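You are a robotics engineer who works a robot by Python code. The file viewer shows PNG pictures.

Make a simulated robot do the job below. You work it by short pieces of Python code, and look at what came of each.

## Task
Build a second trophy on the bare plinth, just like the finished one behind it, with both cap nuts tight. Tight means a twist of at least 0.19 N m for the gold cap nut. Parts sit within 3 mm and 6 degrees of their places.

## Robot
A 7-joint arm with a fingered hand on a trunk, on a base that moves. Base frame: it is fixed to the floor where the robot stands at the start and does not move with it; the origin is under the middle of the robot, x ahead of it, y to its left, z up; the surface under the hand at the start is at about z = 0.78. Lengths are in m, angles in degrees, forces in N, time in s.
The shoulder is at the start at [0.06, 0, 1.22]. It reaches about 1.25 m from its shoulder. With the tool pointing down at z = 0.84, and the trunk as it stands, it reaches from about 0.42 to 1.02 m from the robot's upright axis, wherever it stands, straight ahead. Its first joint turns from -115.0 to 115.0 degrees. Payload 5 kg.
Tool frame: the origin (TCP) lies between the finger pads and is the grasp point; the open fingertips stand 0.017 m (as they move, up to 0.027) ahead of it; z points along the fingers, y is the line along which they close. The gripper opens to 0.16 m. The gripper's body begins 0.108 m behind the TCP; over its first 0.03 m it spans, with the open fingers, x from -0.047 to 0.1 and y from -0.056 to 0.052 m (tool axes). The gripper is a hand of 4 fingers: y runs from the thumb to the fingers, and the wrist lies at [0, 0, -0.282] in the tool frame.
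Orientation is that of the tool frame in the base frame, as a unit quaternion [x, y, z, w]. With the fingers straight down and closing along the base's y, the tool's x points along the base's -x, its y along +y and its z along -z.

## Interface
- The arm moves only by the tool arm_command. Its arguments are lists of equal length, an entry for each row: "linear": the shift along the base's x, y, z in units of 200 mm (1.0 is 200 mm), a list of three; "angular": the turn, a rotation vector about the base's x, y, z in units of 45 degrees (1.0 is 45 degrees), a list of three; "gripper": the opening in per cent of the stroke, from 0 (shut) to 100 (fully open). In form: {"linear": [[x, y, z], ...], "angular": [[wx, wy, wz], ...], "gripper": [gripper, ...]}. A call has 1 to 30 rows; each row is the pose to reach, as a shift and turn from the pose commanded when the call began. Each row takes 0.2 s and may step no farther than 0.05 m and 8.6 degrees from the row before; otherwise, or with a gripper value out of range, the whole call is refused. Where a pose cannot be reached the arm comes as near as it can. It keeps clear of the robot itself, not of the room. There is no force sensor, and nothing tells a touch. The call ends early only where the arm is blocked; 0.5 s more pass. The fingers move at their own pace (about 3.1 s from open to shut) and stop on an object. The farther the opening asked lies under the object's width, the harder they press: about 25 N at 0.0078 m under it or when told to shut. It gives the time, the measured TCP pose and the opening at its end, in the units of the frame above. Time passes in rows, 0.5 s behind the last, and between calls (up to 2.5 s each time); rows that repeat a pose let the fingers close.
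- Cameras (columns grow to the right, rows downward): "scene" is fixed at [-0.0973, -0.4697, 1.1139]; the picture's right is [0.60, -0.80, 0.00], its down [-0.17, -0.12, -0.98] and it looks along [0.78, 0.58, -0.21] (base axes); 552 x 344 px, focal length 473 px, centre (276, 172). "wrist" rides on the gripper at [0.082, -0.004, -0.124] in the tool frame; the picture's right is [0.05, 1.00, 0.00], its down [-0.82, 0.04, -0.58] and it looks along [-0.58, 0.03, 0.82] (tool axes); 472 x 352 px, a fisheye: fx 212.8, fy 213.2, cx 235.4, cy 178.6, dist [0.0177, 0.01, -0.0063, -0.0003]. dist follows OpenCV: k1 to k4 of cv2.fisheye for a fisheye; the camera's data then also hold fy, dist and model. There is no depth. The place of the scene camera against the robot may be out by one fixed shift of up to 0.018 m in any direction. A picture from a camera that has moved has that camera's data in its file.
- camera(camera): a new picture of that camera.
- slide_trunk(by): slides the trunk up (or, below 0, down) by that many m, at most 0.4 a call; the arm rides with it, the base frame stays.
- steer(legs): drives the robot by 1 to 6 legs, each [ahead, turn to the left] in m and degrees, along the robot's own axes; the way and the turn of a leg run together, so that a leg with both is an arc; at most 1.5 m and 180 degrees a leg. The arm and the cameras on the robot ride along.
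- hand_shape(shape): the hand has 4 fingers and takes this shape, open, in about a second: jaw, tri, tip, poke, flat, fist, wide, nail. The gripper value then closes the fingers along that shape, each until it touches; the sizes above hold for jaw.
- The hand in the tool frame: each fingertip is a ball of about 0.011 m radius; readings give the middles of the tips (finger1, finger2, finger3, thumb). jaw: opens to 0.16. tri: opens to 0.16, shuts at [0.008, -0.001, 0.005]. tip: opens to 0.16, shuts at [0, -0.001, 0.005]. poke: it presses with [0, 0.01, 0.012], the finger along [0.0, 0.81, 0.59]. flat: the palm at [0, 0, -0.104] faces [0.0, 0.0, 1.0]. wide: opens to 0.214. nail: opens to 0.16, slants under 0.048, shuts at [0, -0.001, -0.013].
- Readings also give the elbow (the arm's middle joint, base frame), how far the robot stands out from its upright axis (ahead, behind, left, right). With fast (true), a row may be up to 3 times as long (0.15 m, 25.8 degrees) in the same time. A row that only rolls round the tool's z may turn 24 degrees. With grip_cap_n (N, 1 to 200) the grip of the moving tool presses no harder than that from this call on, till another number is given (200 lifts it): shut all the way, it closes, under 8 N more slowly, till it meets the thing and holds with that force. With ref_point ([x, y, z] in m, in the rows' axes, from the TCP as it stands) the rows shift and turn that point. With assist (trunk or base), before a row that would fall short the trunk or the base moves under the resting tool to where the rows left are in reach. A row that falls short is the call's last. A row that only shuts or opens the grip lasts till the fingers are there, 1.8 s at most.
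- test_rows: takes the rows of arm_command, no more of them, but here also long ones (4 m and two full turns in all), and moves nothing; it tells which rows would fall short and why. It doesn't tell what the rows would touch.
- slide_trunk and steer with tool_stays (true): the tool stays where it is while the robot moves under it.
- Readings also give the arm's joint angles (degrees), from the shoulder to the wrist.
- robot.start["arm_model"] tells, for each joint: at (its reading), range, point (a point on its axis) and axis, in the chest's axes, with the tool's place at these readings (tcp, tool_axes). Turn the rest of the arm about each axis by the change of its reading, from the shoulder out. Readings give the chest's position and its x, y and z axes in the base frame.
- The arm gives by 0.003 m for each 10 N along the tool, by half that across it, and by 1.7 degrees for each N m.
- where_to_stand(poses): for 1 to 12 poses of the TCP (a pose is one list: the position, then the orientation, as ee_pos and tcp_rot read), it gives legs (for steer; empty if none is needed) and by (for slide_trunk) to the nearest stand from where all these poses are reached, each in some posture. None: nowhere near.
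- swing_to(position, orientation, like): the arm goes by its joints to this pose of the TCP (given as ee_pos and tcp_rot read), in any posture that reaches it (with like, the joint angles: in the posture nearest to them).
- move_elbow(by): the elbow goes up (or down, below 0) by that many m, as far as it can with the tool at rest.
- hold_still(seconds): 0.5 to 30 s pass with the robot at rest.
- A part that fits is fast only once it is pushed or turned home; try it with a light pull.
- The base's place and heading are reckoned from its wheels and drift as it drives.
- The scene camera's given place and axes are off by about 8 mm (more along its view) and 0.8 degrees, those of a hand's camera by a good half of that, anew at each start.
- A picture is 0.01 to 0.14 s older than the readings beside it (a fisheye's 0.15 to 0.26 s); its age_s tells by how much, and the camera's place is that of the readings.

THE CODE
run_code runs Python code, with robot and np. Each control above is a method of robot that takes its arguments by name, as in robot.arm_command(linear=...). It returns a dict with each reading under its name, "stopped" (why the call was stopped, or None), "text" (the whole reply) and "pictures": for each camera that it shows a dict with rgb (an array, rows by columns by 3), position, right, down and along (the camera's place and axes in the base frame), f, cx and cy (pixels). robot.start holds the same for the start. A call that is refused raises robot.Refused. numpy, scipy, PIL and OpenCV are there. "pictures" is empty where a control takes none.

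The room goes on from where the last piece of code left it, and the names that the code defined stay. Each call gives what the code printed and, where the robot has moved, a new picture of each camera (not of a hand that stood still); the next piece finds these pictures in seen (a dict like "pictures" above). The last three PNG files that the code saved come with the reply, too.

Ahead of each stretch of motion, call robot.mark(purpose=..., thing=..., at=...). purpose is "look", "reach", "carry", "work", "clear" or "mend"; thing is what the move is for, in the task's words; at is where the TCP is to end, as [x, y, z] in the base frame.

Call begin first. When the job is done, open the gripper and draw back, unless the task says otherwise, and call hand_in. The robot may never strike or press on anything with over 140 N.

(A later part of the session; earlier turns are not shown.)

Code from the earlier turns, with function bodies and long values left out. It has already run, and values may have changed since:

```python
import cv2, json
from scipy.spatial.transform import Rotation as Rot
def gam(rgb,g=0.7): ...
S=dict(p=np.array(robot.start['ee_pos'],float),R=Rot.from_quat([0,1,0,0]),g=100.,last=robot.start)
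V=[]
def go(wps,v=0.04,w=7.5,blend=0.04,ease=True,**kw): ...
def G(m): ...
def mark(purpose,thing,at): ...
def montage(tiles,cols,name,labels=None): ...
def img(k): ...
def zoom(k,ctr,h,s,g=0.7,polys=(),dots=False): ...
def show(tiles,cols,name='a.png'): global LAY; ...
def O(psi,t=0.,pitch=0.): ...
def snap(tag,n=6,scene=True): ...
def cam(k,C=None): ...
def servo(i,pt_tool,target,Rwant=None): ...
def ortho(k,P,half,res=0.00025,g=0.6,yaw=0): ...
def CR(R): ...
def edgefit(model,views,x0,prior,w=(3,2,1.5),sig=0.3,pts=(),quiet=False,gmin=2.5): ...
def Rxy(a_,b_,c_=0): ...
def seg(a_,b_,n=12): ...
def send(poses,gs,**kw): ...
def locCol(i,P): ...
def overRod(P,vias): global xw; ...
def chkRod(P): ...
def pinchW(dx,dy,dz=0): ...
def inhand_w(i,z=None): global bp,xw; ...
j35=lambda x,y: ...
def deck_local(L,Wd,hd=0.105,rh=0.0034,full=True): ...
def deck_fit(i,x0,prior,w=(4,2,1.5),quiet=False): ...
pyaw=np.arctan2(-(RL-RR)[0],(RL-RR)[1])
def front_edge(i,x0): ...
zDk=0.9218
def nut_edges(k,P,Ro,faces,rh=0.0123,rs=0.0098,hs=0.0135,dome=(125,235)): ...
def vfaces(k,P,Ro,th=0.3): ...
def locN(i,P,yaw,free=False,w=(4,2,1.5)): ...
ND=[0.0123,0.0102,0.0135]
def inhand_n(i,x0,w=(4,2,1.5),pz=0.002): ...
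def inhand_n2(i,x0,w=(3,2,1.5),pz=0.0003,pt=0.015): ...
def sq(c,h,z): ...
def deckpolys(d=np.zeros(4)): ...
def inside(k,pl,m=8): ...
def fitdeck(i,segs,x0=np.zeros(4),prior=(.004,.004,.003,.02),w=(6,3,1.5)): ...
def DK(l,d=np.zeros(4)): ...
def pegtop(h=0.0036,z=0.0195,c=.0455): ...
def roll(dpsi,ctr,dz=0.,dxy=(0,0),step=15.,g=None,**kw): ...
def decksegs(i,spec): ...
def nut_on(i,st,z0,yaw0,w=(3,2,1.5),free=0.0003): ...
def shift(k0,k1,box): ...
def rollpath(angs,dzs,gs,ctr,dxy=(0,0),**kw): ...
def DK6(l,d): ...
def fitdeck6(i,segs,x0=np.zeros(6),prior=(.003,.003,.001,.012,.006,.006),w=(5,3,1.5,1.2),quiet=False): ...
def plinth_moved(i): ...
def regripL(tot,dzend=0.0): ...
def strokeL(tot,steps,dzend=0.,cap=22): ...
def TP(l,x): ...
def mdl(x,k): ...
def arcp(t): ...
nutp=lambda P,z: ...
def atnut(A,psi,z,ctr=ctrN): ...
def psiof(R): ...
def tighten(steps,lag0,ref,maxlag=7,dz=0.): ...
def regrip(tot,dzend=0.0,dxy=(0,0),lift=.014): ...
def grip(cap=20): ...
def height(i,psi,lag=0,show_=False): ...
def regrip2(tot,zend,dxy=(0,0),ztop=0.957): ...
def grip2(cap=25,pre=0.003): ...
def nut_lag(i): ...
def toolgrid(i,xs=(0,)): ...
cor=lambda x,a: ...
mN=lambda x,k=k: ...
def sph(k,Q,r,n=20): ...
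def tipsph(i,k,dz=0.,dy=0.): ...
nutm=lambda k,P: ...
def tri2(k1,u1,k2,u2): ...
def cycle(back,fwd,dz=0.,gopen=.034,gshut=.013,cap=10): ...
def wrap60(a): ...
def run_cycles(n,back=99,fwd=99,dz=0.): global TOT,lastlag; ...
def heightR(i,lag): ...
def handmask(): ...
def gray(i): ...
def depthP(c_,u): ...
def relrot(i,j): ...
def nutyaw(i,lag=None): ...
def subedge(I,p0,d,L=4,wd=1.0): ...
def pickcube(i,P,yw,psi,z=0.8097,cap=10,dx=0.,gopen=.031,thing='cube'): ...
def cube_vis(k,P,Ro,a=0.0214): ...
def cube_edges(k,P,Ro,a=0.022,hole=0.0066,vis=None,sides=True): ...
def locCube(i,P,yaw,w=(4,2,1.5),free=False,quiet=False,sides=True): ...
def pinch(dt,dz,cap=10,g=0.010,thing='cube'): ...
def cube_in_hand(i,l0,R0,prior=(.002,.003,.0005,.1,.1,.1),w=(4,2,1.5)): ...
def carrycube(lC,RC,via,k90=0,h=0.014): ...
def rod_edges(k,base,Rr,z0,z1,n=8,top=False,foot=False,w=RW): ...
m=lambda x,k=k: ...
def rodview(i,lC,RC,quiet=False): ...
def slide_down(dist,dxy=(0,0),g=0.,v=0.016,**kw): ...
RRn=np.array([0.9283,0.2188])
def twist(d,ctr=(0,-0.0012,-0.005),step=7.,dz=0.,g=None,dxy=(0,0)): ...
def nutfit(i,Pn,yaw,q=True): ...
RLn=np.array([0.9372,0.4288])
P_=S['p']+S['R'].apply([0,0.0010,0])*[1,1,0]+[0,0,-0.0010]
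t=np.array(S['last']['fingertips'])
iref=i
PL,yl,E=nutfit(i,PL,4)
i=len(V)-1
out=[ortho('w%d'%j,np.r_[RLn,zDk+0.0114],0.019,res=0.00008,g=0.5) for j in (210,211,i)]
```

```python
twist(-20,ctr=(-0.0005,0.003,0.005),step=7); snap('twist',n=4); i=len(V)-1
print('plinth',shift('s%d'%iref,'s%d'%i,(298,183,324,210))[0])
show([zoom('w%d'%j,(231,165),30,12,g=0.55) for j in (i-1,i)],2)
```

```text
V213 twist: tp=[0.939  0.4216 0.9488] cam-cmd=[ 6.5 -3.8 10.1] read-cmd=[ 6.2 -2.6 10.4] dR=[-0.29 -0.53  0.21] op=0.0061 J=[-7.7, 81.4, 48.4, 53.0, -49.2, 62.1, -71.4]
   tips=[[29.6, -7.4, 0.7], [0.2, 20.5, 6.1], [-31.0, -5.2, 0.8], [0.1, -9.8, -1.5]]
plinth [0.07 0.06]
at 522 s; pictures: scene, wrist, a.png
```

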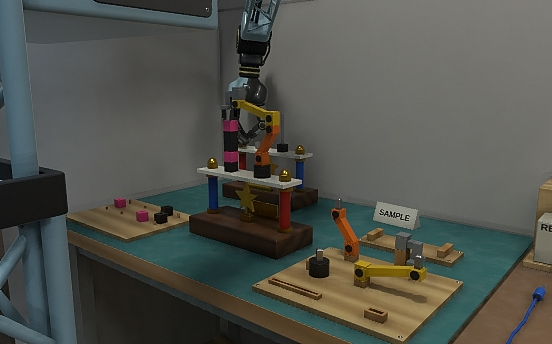

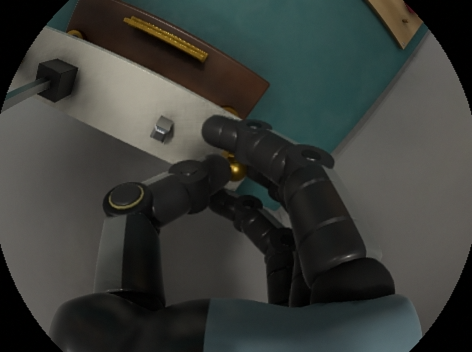

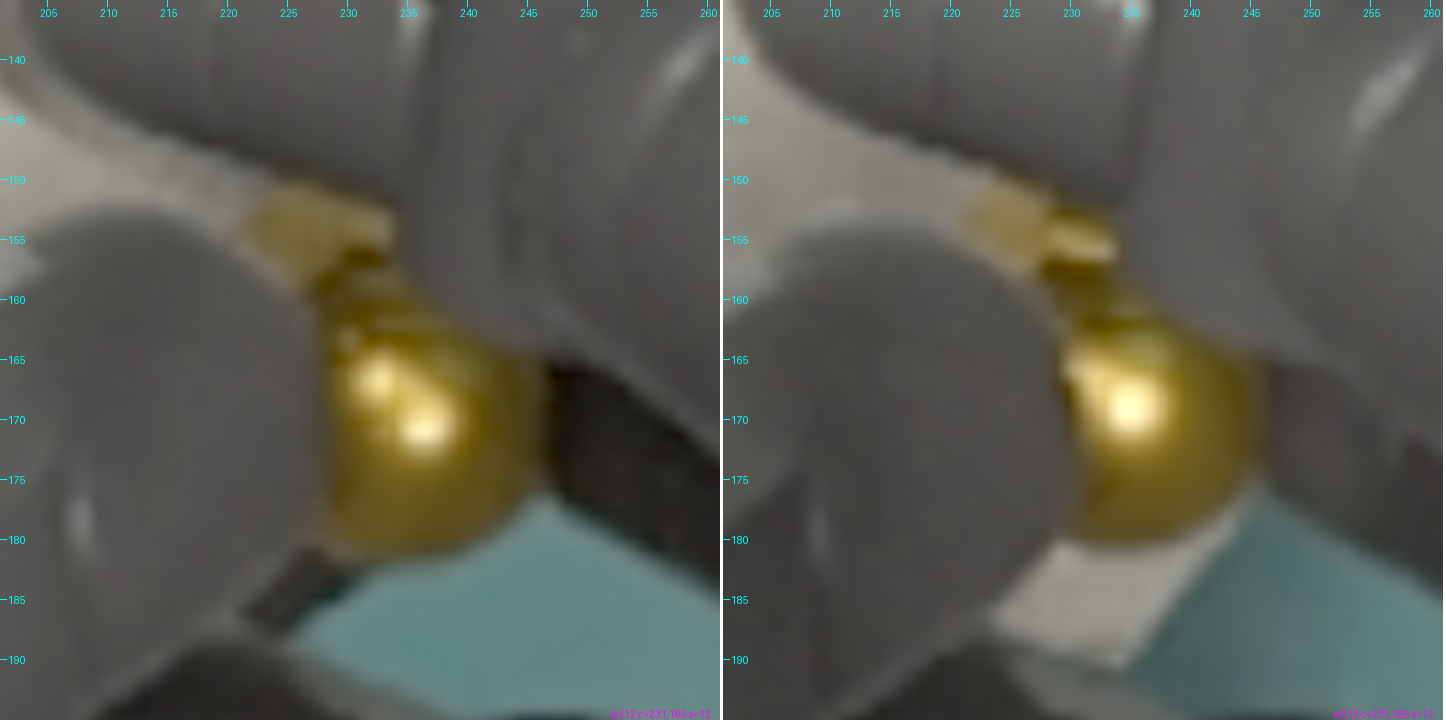

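```python
def twistrows(angs,dps,gs,ctr=(0,0.003,0.005),**kw):
    A=S['p']+S['R'].apply(ctr); ps=[]
    for a,dp in zip(angs,dps):
        R=Rot.from_euler('z',a,degrees=True)*S['R']; ps.append((A-R.apply(ctr)+np.array(dp,float),R))
    return send(ps,[G(g) for g in gs],**kw)
twistrows([-5,-12,-16,-16],[(.001,-.002,.004),(.001,-.002,.009),(.0005,-.001,.012),(0,0,.012)],[.02,.034,.036,.036],ctr=(0,0.003,0.005))
snap('left released',n=6); i=len(V)-1
PL,yl,E=nutfit(i,RLn,45)
show([zoom('w%d'%i,(228,160),35,12,g=0.6,polys=E,dots=True)],1)
montage([ortho('w%d'%j,np.r_[RLn,zDk+0.0114],0.019,res=0.00008,g=0.6) for j in (188,191,209,i)],4,'b.png')
```

```text
V214 left released: tp=[0.935  0.4254 0.9505] cam-cmd=[ 3.4  0.3 -0.2] read-cmd=[2.6 1.7 0.5] dR=[-0.35 -0.03  0.07] op=0.0386 J=[-7.9, 79.1, 45.4, 56.3, -46.8, 58.6, -54.4]
   tips=[[29.9, 17.0, 5.2], [-0.1, 32.0, 5.6], [-30.0, 19.5, 4.5], [-0.4, -35.5, 4.4]]
   nut yaw 51.3 psi 11.8 in tool [-3.3 -1.7 29.7]
at 523 s; pictures: scene, wrist, a.png, b.png
```

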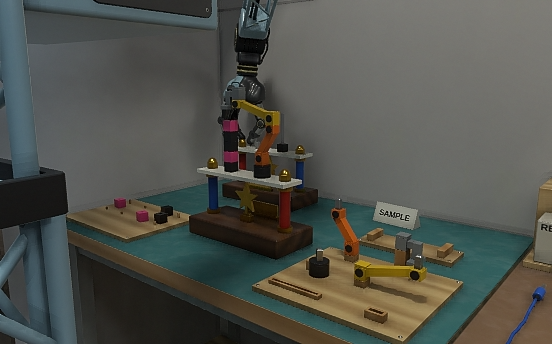

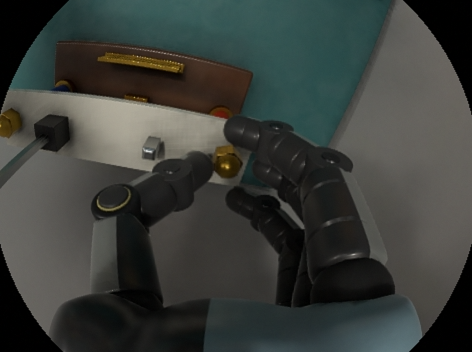

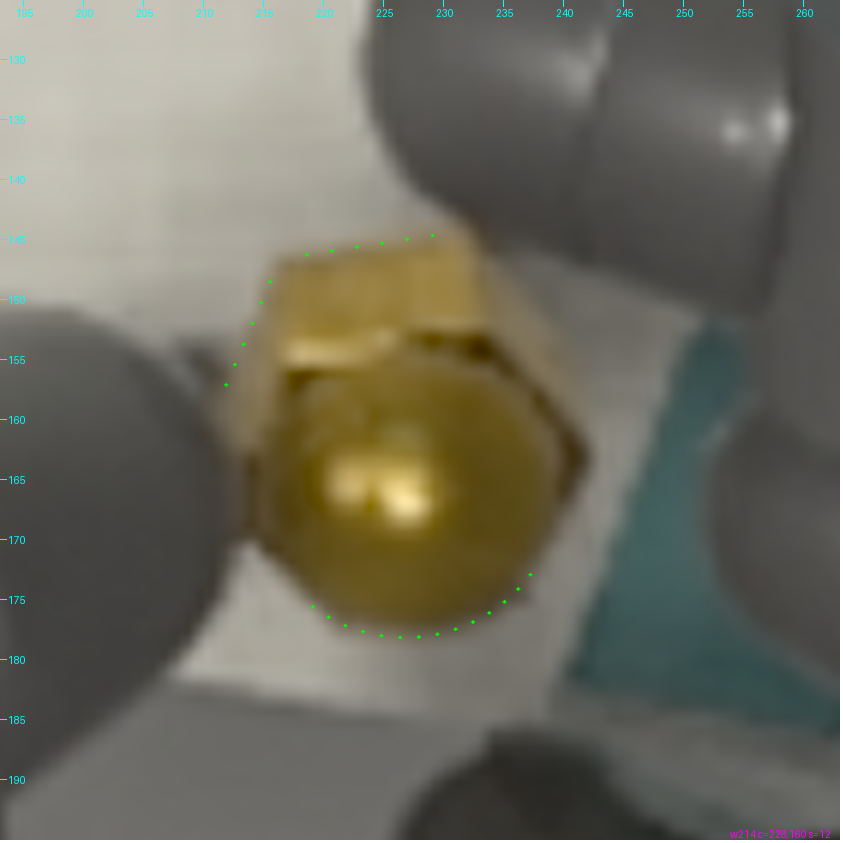

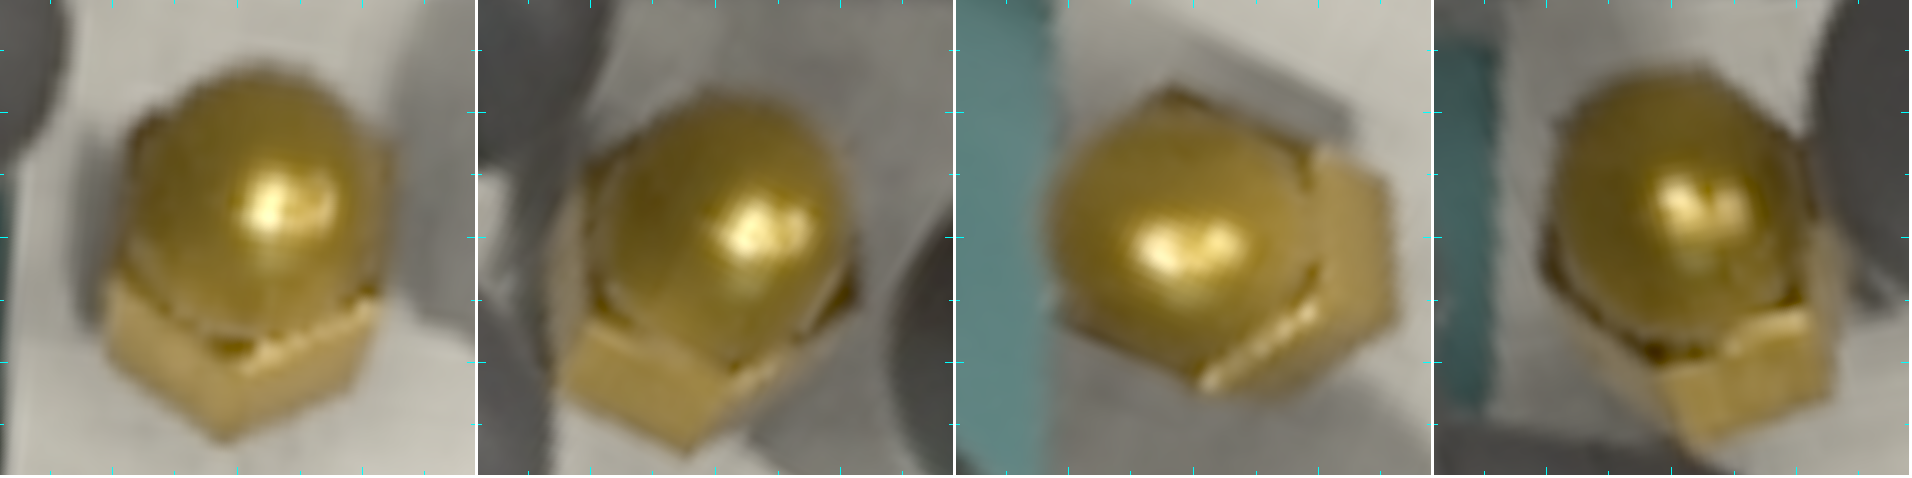

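```python
snap('left settled',n=12,scene=False)
L_=[188,191,209,210,215]; R_=[180,184,187,203,204,208,200]
tiles=[]
for i in L_+R_:
    c=np.r_[RLn if i in L_ else RRn,zDk]
    tiles.append(zoom('w%d'%i,c,60,4,g=0.7,polys=[DK(seg([-.029,-.125,0],[.029,-.125,0],6)),DK(seg([-.029,.125,0],[.029,.125,0],6)),DK(seg([-.029,-.125,0],[-.029,.125,0],26)),DK(seg([.029,-.125,0],[.029,.125,0],26))],dots=True))
show(tiles,4)
```

```text
V215 left settled: tp=[0.935  0.4254 0.9505] cam-cmd=[ 3.4  0.3 -0.2] read-cmd=[2.6 1.7 0.5] dR=[-0.35 -0.03  0.07] op=0.0386 J=[-7.9, 79.1, 45.4, 56.3, -46.8, 58.6, -54.4]
   tips=[[29.9, 17.0, 5.2], [-0.1, 32.0, 5.6], [-30.0, 19.5, 4.5], [-0.4, -35.5, 4.4]]
at 523 s; pictures: a.png
```

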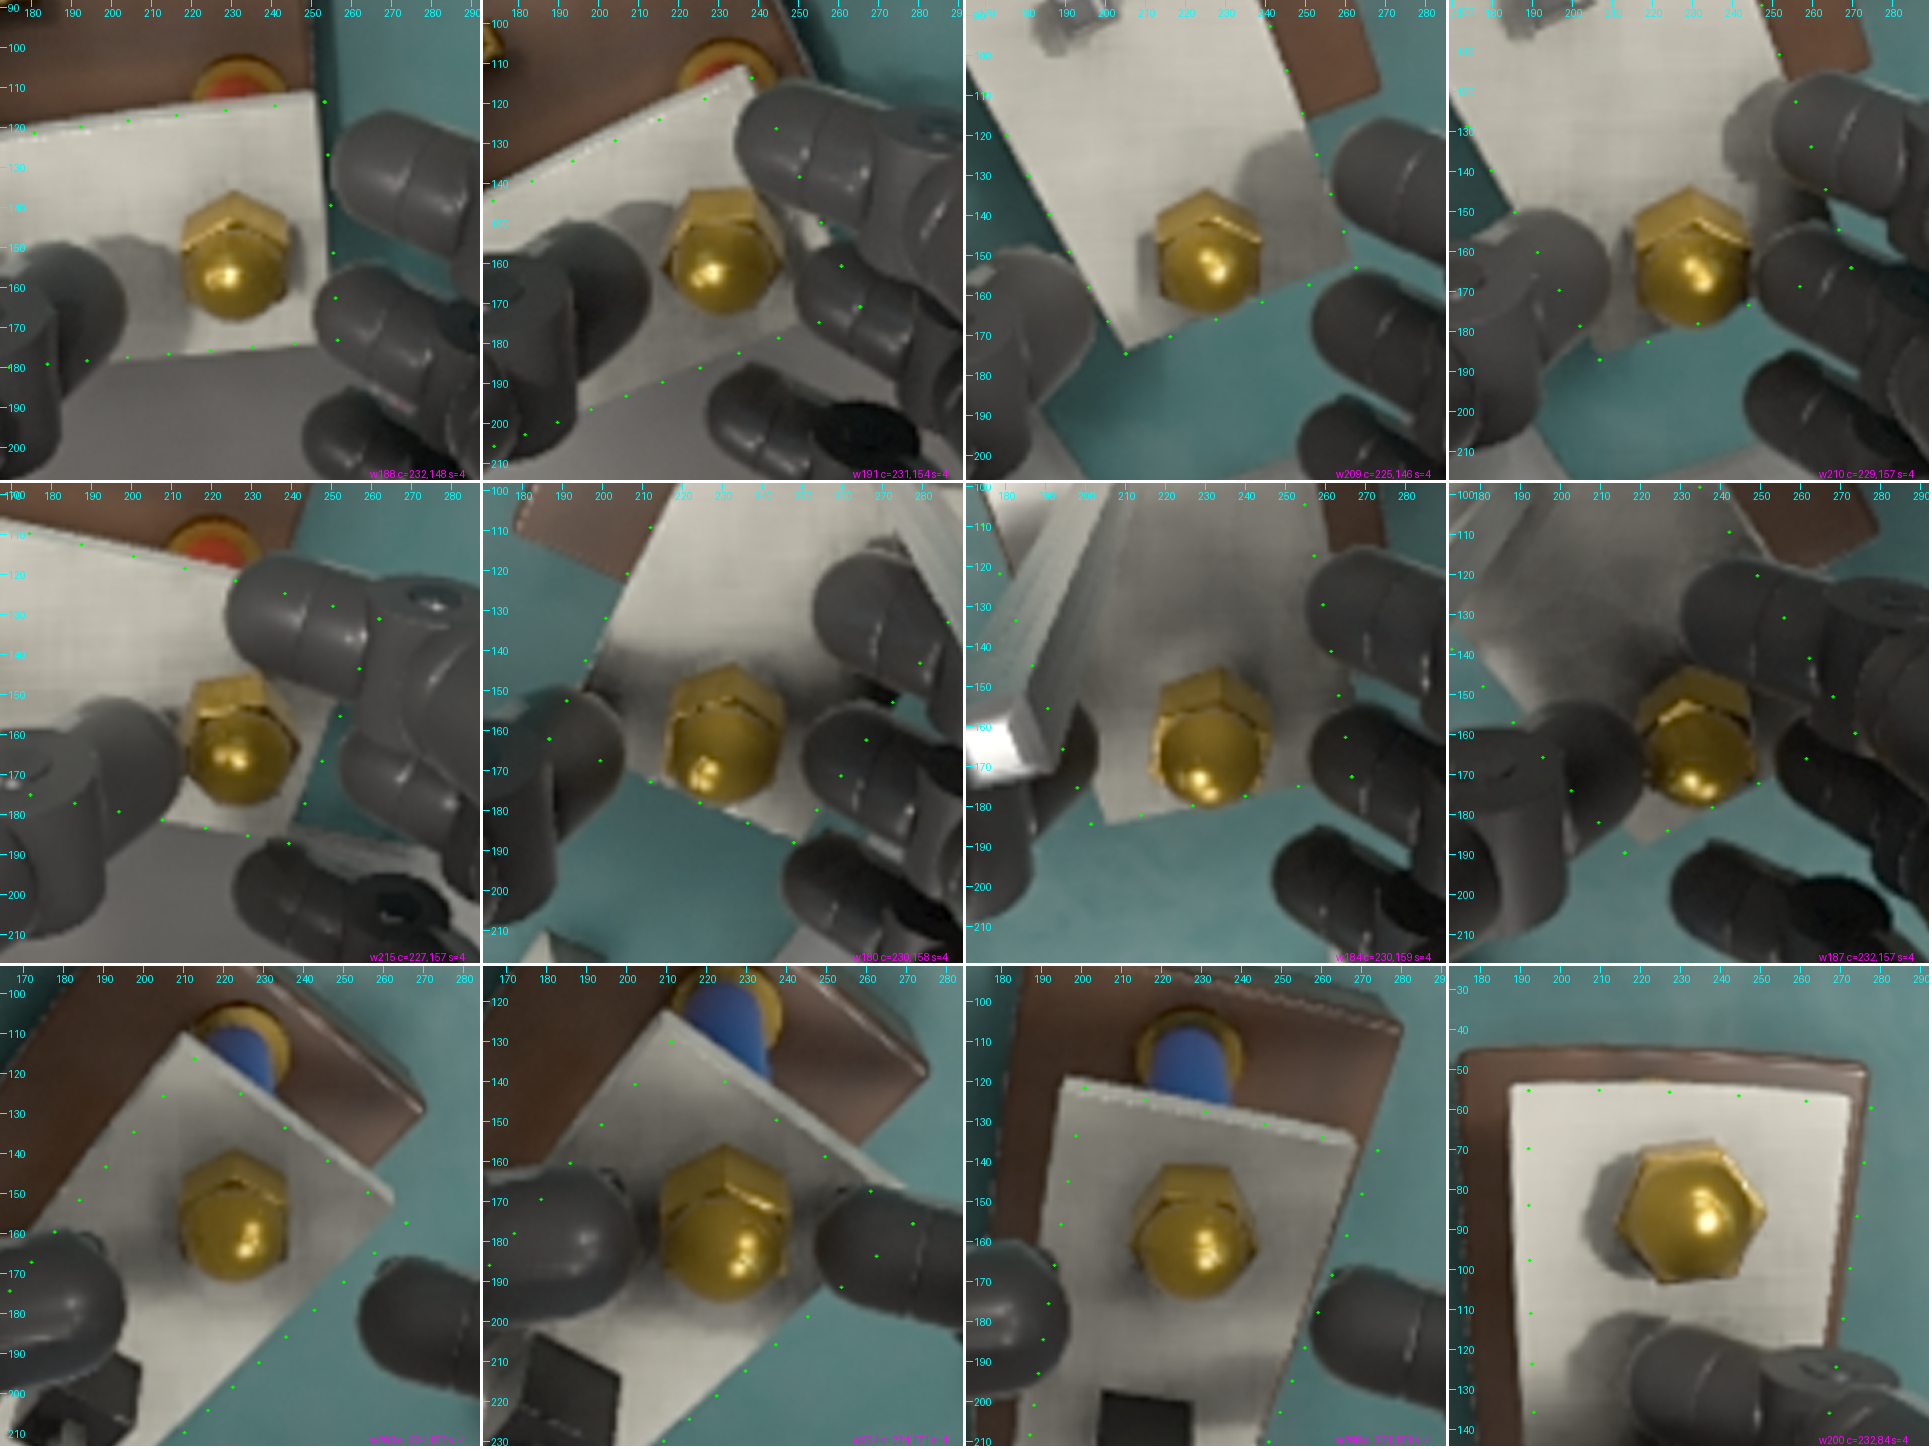

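```python
SP={188:('L',54,[('-x',0.0,0.12),('+x',0.087,0.12),('+y',-0.025,0.008)]),
191:('L',63.5,[('-x',0.0,0.12),('+x',0.085,0.112)]),
209:('L',64,[('+x',0.02,0.10),('-x',0.02,0.09),('+y',0.012,0.027),('+y',-0.027,-0.016)]),
210:('L',64,[('+x',0.02,0.083),('-x',0.02,0.072),('+y',0.014,0.026)]),
215:('L',51,[('-x',0.0,0.098),('+x',0.103,0.12),('+y',0.002,0.026)]),
180:('R',38,[('-x',-0.085,-0.03),('-y',-0.019,-0.012),('-y',0.012,0.026)]),
184:('R',5,[('+x',-0.068,-0.02),('-x',-0.123,-0.114),('-y',-0.027,-0.01),('-y',0.014,0.024)]),
203:('R',6,[('+x',-0.12,-0.092),('-x',-0.12,-0.04),('-y',-0.026,0.026)]),
204:('R',6,[('+x',-0.12,-0.097),('-x',-0.088,-0.04),('-y',-0.018,0.026)]),
208:('R',6,[('+x',-0.12,-0.10),('-x',-0.12,-0.03),('-y',-0.026,0.026)]),
200:('R',6,[('+x',-0.12,-0.06),('-x',-0.12,-0.072),('-y',-0.026,0.026)])}
RES={}; tiles=[]
for i,(sd,yw_,spec) in SP.items():
    k='w%d'%i; st=np.r_[RLn if sd=='L' else RRn,zDk]
    P,yw_,E=nutfit(i,st,yw_) if i!=200 else (st+[.002,-.002,0],6,None)
    yl_=0.105 if sd=='L' else -0.105
    d0=np.r_[(P-DK([0,yl_,0]))[:2],0,0.01]
    xd,Ed=fitdeck(i,decksegs(i,spec),x0=d0,prior=(.003,.003,.0012,.006),w=(3,2,1.5))
    RES[i]=(xd,yw_); tiles.append(zoom(k,st,48,5,g=0.7,polys=Ed+(E or []),dots=True))
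show(tiles,4)
```

```text
nut yaw 53.6 psi -11.3 in tool [-0.1  2.7 39. ]
edgefit rms 0.54 x [ 0.0018 -0.0014  0.0001  0.0129] sd [0.0002 0.0001 0.0005 0.0016]
   nut yaw 66.2 psi -31.1 in tool [-1.7  3.6 35. ]
edgefit rms 0.45 x [ 0.0009  0.0003 -0.0016  0.0117] sd [0.0002 0.003  0.0005 0.0016]
   nut yaw 64.3 psi 63.9 in tool [-0.9 -2.9 45.7]
edgefit rms 0.41 x [ 0.0012 -0.0018  0.0002  0.0137] sd [0.0001 0.0002 0.0003 0.0019]
   nut yaw 63.5 psi 63.8 in tool [-0.8  1.  25.2]
edgefit rms 0.40 x [ 0.0012 -0.0007 -0.0008  0.0119] sd [0.0001 0.0003 0.0002 0.0024]
   nut yaw 48.7 psi 11.8 in tool [-3.5 -1.4 30. ]
edgefit rms 0.39 x [ 0.0023 -0.0019 -0.0007  0.0167] sd [0.0002 0.0002 0.0005 0.0018]
   nut yaw 45.7 psi -68.0 in tool [ 0.2  2.4 24.5]
edgefit rms 0.53 x [ 0.0011  0.0006 -0.      0.0041] sd [0.0002 0.0008 0.0012 0.0032]
   nut yaw 6.1 psi -108.1 in tool [-1.6  3.  24.9]
edgefit rms 0.62 x [ 0.0021 -0.0005  0.0001  0.0123] sd [0.0002 0.0005 0.0006 0.0029]
   nut yaw 6.6 psi 124.9 in tool [-0.8 -4.2 34.1]
edgefit rms 0.42 x [ 0.0022 -0.001  -0.0004  0.0142] sd [0.0003 0.0002 0.0004 0.0026]
   nut yaw 6.3 psi 125.0 in tool [-1.6 -1.9  7.2]
edgefit rms 0.32 x [ 0.0012 -0.0018  0.0004  0.015 ] sd [0.0004 0.0002 0.0004 0.0033]
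   nut yaw 6.2 psi 98.0 in tool [ 3.   0.1 25.7]
edgefit rms 0.78 x [0.0028 0.0011 0.0005 0.0125] sd [0.0002 0.0002 0.0004 0.0022]
edgefit rms 0.66 x [ 0.0017 -0.0009 -0.0018  0.0125] sd [0.0002 0.0001 0.0003 0.0024]
at 523 s; pictures: a.png
```

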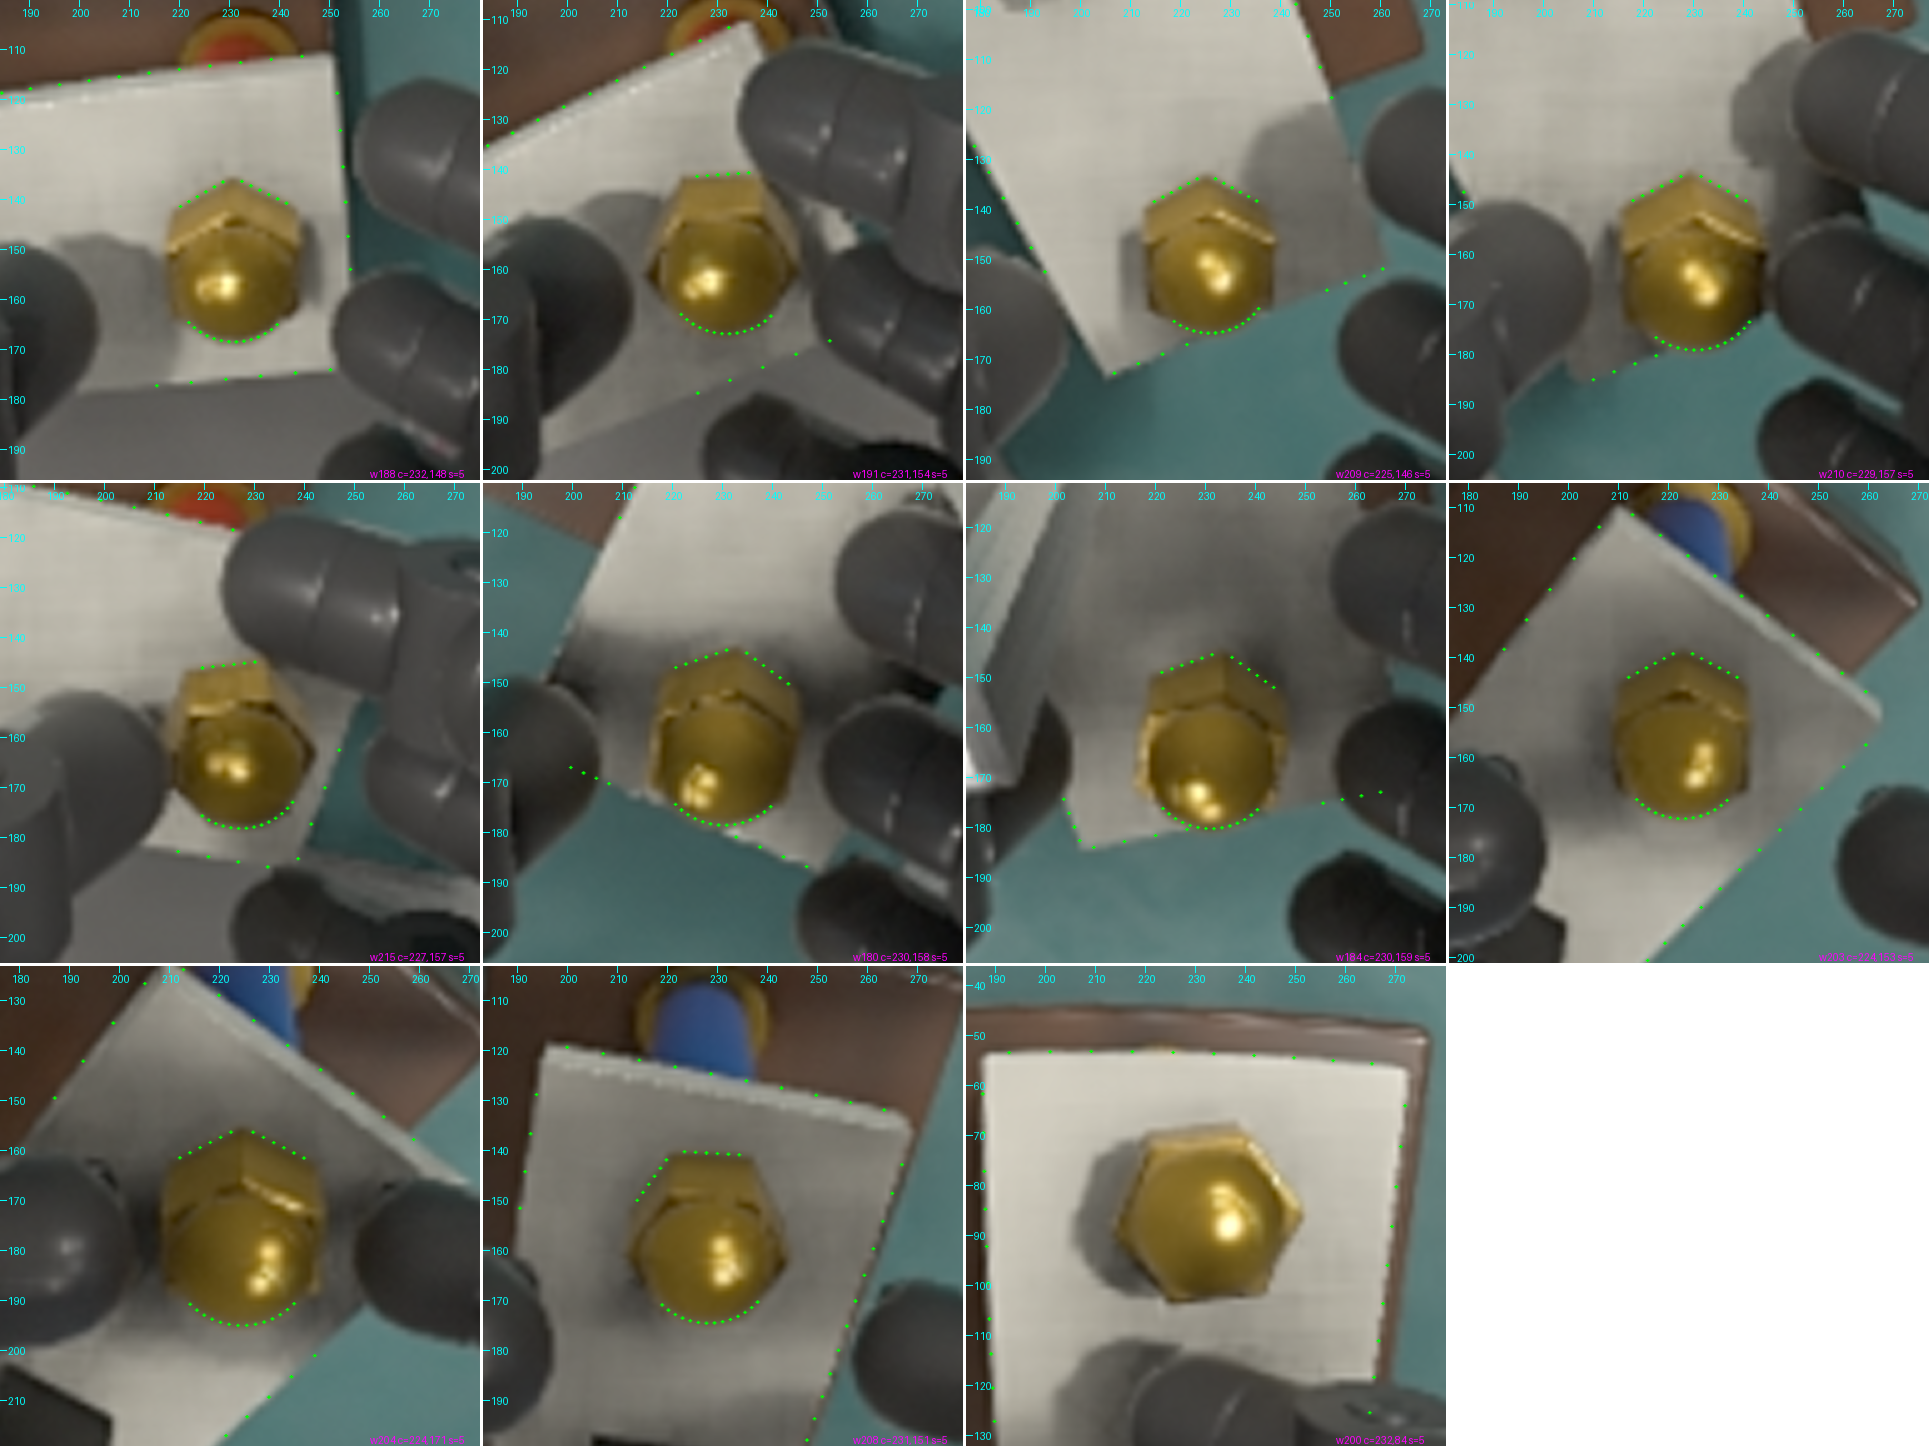

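```python
rowsH=[]
for i,(xd,yw_) in RES.items():
    k='w%d'%i; sd=SP[i][0]; yl_=0.105 if sd=='L' else -0.105; st=DK([0,yl_,0],xd)
    if i==200:
        def m(x,k=k):
            P=DK([x[0],yl_+x[1],0],xd); Ro=Rxy(0,0,x[2]); L=[]
            l=Ro.inv().apply(cam(k)['position']-P)
            for j in range(6):
                a0,a1=np.radians([60*j,60*j+60]); A0=ND[0]*np.array([np.cos(a0),np.sin(a0),0]);A1=ND[0]*np.array([np.cos(a1),np.sin(a1),0]); n=(A0+A1)/np.linalg.norm(A0+A1)
                L.append(P+Ro.apply(seg(A0*.85+A1*.15,A0*.15+A1*.85,6)+[0,0,0 if l@n>0.0107 else .0114]))
            return L
    else:
        fs=vfaces(k,st,Rxy(0,0,np.radians(yw_)),0.55)
        m=lambda x,k=k:nut_edges(k,DK([x[0],yl_+x[1],0],xd),Rxy(0,0,x[2]),fs,*ND,dome=(135,225))
    x=edgefit(m,[k],np.array([0,0,np.radians(yw_)]),np.array([.003,.003,.2]),w=(3,2,1.5),quiet=True)
    dv=Rot.from_euler('z',-pyaw).apply(st+[0,0,.008]-cam(k)['position']); t=dv[:2]/-dv[2]
    rowsH.append((i,sd,x[0],x[1],*t)); print(i,sd,'apparent',(x[:2]*1000).round(2),'tan',t.round(2),'along',round(1000*x[:2]@t/(t@t),2),'yaw %.1f'%np.degrees(x[2]))
for sd in 'LR':
    A=[];b=[]
    for i,s_,x0,y0,tx,ty in rowsH:
        if s_!=sd or i==180: continue
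        A.append([1,0,tx]); b.append(x0)
        if i!=191: A.append([0,1,ty]); b.append(y0)
    A=np.array(A);b=np.array(b)*1000; s_=np.linalg.lstsq(A,b,rcond=None)[0]; r=b-A@s_
    print(sd,'x,y,h',s_.round(2),'sd',(np.sqrt(np.diag(np.linalg.inv(A.T@A)))*np.sqrt(r@r/(len(b)-3))).round(2))
```

```text
188 L apparent [0.32 0.33] tan [ 0.53 -0.07] along 0.51 yaw 53.6
191 L apparent [ 0.42 -0.17] tan [ 0.5  -0.25] along 0.81 yaw 66.1
209 L apparent [0.44 0.32] tan [0.13 0.51] along 0.78 yaw 68.7
210 L apparent [0.59 0.64] tan [0.14 0.6 ] along 1.23 yaw 64.2
215 L apparent [0.54 0.77] tan [0.56 0.24] along 1.32 yaw 48.1
180 R apparent [-0.85  0.66] tan [ 0.27 -0.54] along -1.6 yaw 45.5
184 R apparent [-0.63  0.7 ] tan [-0.14 -0.59] along -0.89 yaw 6.1
203 R apparent [-0.53  0.08] tan [-0.35  0.45] along 0.7 yaw 6.2
204 R apparent [-0.47  0.03] tan [-0.44  0.54] along 0.46 yaw 5.0
208 R apparent [-0.71 -0.15] tan [-0.14  0.56] along 0.05 yaw 4.9
200 R apparent [-1.5   1.23] tan [-0.11  0.21] along 7.46 yaw 5.9
L x,y,h [0.45 0.51 0.02] sd [0.13 0.13 0.27]
R x,y,h [-0.95  0.56 -0.77] sd [0.23 0.23 0.45]
at 523 s; pictures: none, as the robot has not moved
```

```python
def nut_target(i,Pn,psi,h=0.0222,tilt=-6,dz_fit=0.0):
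    """command pose with the pinch centre on the nut's axis, TCP h over the deck (view i frame)"""
    Rw=O(psi,tilt); return servo(i,[0,0.0025,0.005],np.r_[Pn[:2],zDk+dz_fit+h-0.0047],Rw)
i=215; xd=RES[215][0]; PLn=DK([0.00045,0.1055,0],xd); print(PLn)
pc,Rc=nut_target(i,PLn,76,dz_fit=xd[2]); print(pc, 'earlier', V[210]['cp']+[0,0,-.001])
pc[2]=0.9430
mark('reach','left gold cap nut',pc+S['off'])
wps=[(np.r_[(S['p'][:2]+pc[:2])/2,0.956],CR(O(44,-6)),G(.036)),(pc+[0,0,.006],Rc,G(.033)),(pc,Rc,G(.029))]
go(wps,v=0.01,w=8.4,blend=0.003)
snap('at left nut',n=4,scene=True); i=len(V)-1; iref=i
PL,yl,E=nutfit(i,PLn,49)
show([zoom('w%d'%i,(228,165),40,10,g=0.6,polys=E,dots=True)],1)
```

```text
[0.9377 0.4274 0.9211]
[0.9372 0.4264 0.9435] earlier [0.9353 0.4263 0.9427]
V216 at left nut: tp=[0.9415 0.4267 0.9435] cam-cmd=[4.3 0.3 0.5] read-cmd=[3.2 0.9 1.1] dR=[-0.23 -0.36  0.42] op=0.0293 J=[-10.4, 86.3, 54.5, 43.3, -54.9, 72.5, -120.9]
   tips=[[30.1, 24.4, 5.9], [-0.4, 25.9, 6.3], [-30.2, 25.0, 5.7], [0.7, -24.8, 3.9]]
   nut yaw 52.1 psi 76.3 in tool [-1.2  3.1 22.6]
at 526 s; pictures: scene, wrist, a.png
```

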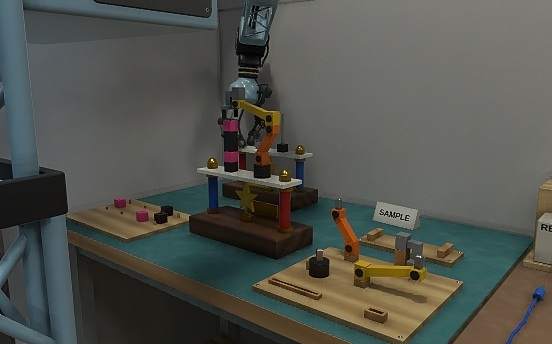

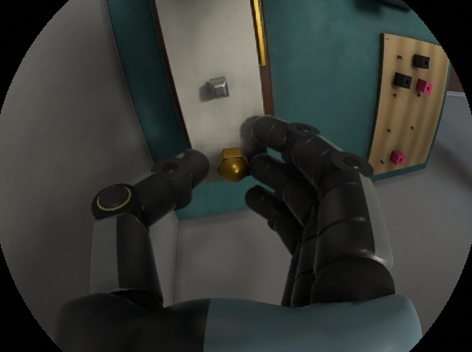

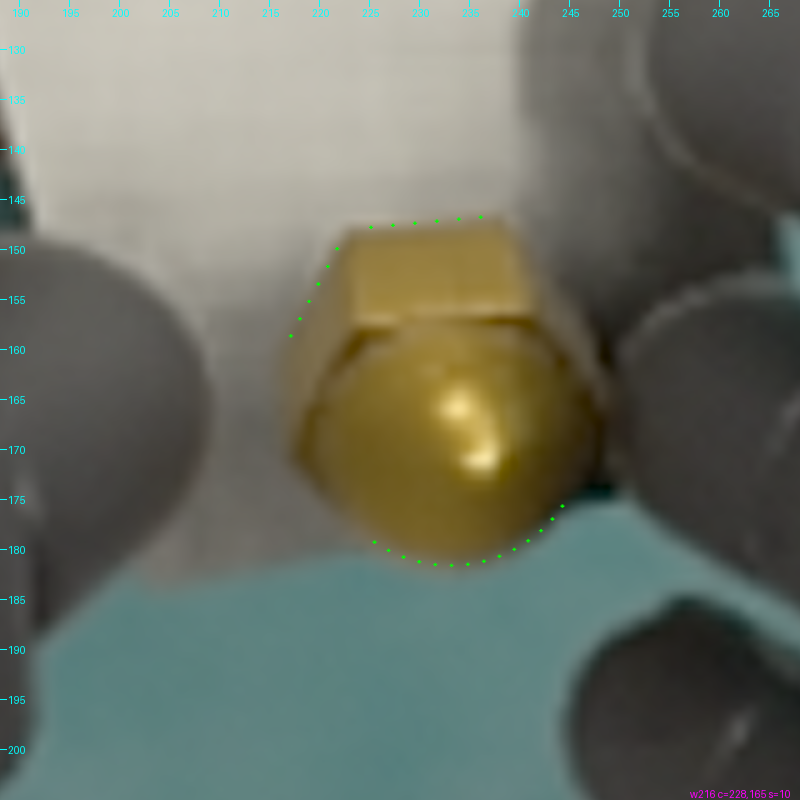

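```python
def stroke(dt,thing,dz0=0.):
    P_=S['p']+S['R'].apply([dt[0],dt[1],0])*[1,1,0]+[0,0,dz0]
    mark('work',thing,P_+S['off'])
    send([(P_,S['R'])]*4,[G(.02),G(.003),G(0),G(0)],grip_cap_n=200)
    t=np.array(S['last']['fingertips']); print((t*1000).round(1).tolist(),S['last']['ee_pos'])
    snap('closed',n=2,scene=False)
    if max(t[0,1],t[2,1])>0.014: print('outer fingers stalled'); return False
    twistrows([-7,-24,-41,-49,-53,-54],[(0,0,z) for z in(-.003,-.0055,-.006,-.001,.006,.010)],[0,0,0,.02,.034,.036],ctr=(0,0.003,0.005),fast=True)
    snap('after stroke',n=6); return True
ok=stroke((0,0.0022),'left gold cap nut: final tightening'); i=len(V)-1
print('plinth',shift('s%d'%iref,'s%d'%i,(298,183,324,210))[0] if ok else None)
PL,yl,E=nutfit(i,PLn,48)
show([zoom('w%d'%(i-1),(228,165),35,12,g=0.6),zoom('w%d'%i,(228,165),35,12,g=0.6,polys=E,dots=True)],2)
```

```text
[[30.2, -6.6, 1.7], [0.1, 19.3, 9.0], [-30.1, -7.1, 0.5], [0.1, -18.7, 1.2]] [0.941, 0.4274, 0.9439]
V217 closed: tp=[0.9407 0.4268 0.9446] cam-cmd=[ 5.6 -0.1  1.6] read-cmd=[5.9 0.5 0.9] dR=[-0.22 -0.28  0.14] op=0.0078 J=[-10.3, 86.2, 54.5, 43.7, -54.8, 72.5, -120.6]
   tips=[[30.2, -6.6, 1.7], [0.1, 19.3, 9.0], [-30.1, -7.1, 0.5], [0.1, -18.7, 1.2]]
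V218 after stroke: tp=[0.9359 0.425  0.951 ] cam-cmd=[ 3.   0.5 -2. ] read-cmd=[ 2.3  1.9 -1.5] dR=[-0.33 -0.28  0.05] op=0.0215 J=[-7.3, 80.5, 48.3, 54.9, -49.2, 61.0, -64.4]
   tips=[[30.4, 11.5, 4.4], [0.0, 23.7, 8.3], [-30.8, 9.3, 4.8], [0.4, -23.8, 2.2]]
plinth [-0.78  0.48]
   nut yaw 26.0 psi 22.0 in tool [-2.3  0.2 29.9]
at 530 s; pictures: scene, wrist, a.png
```

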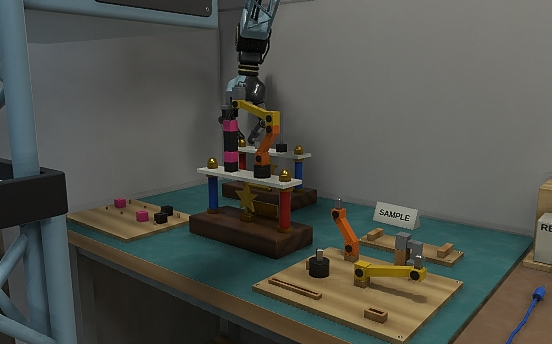

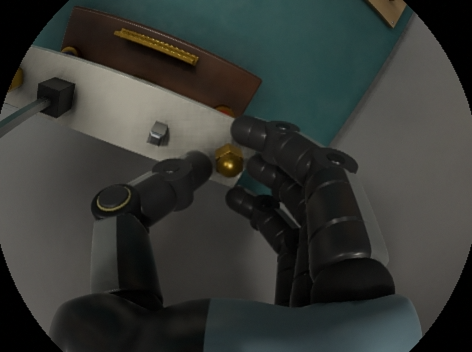

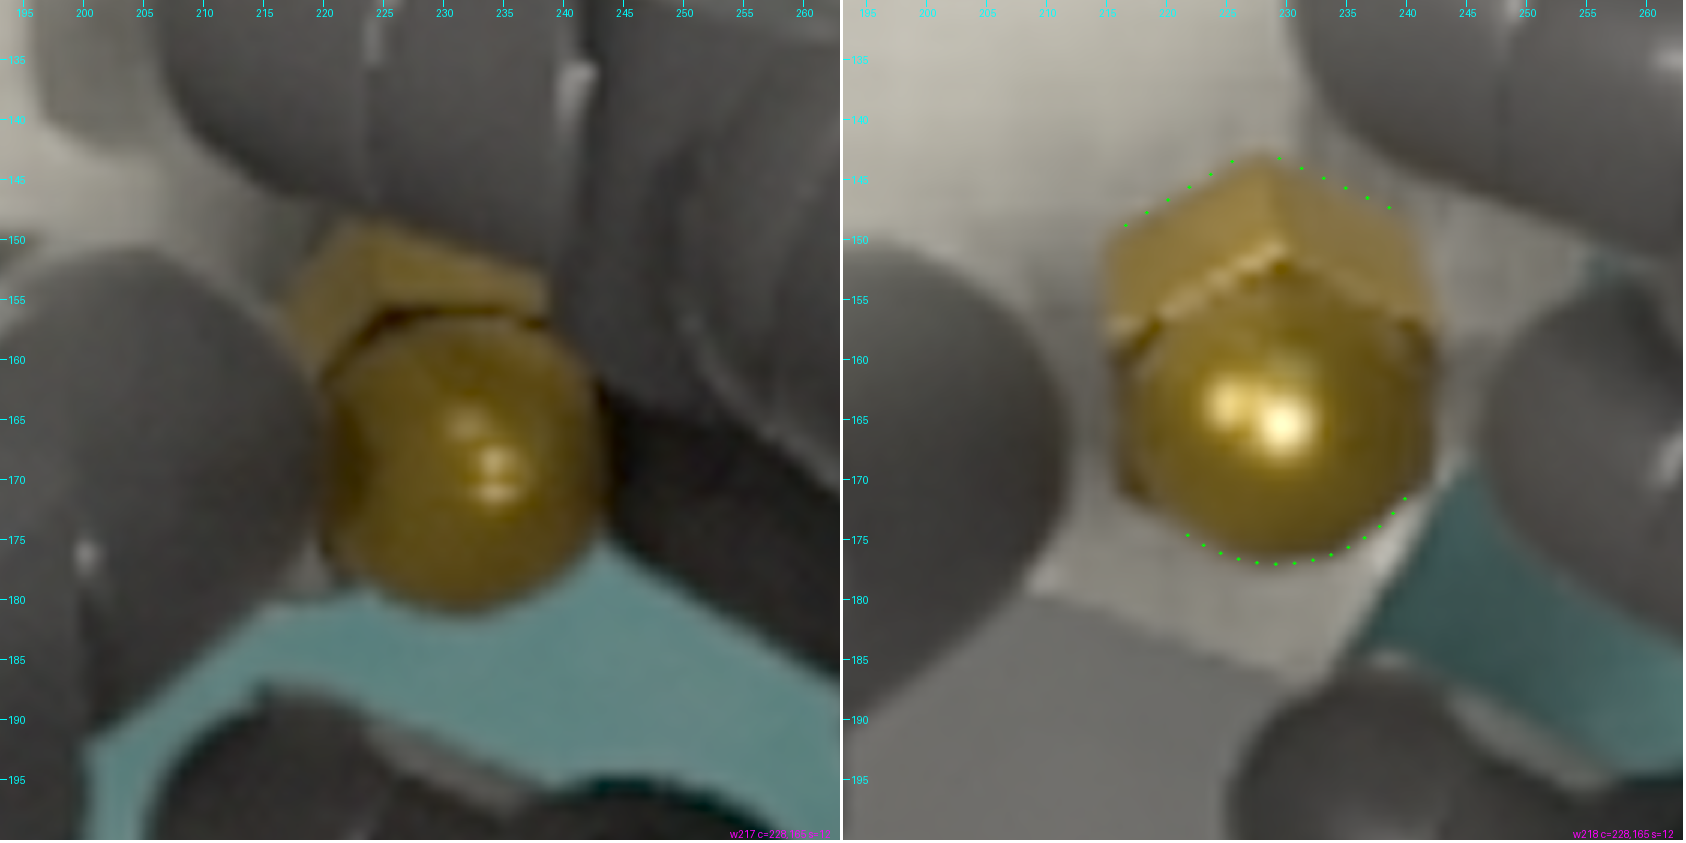

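```python
i=218
xd,Ed=fitdeck(i,decksegs(i,[('-x',-0.10,0.09),('+x',0.105,0.12),('+x',-0.09,0.04),('+y',0.004,0.026)]),x0=[0,0,0,0.0],prior=(.004,.004,.0012,.03),w=(5,3,1.5))
xd0,Ed0=fitdeck(215,decksegs(215,[('-x',-0.10,0.09),('+x',0.105,0.12),('+x',-0.09,0.04),('+y',0.004,0.026)]),x0=[0.002,-.002,0,0.012],prior=(.004,.004,.0012,.03),w=(5,3,1.5))
print(np.degrees(xd[3]-xd0[3]))
for name,box in dict(plinthR=(298,183,324,210),plinthL=(220,178,236,198),deckR=(296,147,315,162),cube=(277,139,292,154)).items():
    try: print(name,shift('s216','s218',box),shift('s202','s216',box))
    except Exception as e: print(name,'fail')
t=[zoom('w218',(140,130),135,3,g=0.7,polys=Ed,dots=True)]
a=np.array(img('s216'))[120:220,210:330]; b=np.array(img('s218'))[120:220,210:330]
show(t,1); montage([cv2.resize(gam(x,0.7),None,fx=7,fy=7,interpolation=cv2.INTER_CUBIC) for x in (a,b)],2,'b.png')
```

```text
edgefit rms 0.42 x [-0.0005  0.0001 -0.0013 -0.0074] sd [0.0001 0.0002 0.0002 0.0007]
edgefit rms 0.51 x [ 0.0023 -0.0018 -0.0007  0.0169] sd [0.0001 0.0002 0.0002 0.0007]
-1.3913592124801495
plinthR (array([-0.78,  0.48]), 0.9702) (array([-0.12,  0.2 ]), 0.9472)
plinthL (array([-0.34, -0.08]), 0.9931) (array([0.02, 0.02]), 0.9913)
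deckR (array([-1.  ,  0.19]), 0.8155) (array([0.09, 0.16]), 0.7381)
cube (array([-1.02, -0.23]), 0.9535) (array([-0.09,  0.29]), 0.8855)
at 530 s; pictures: a.png, b.png
```

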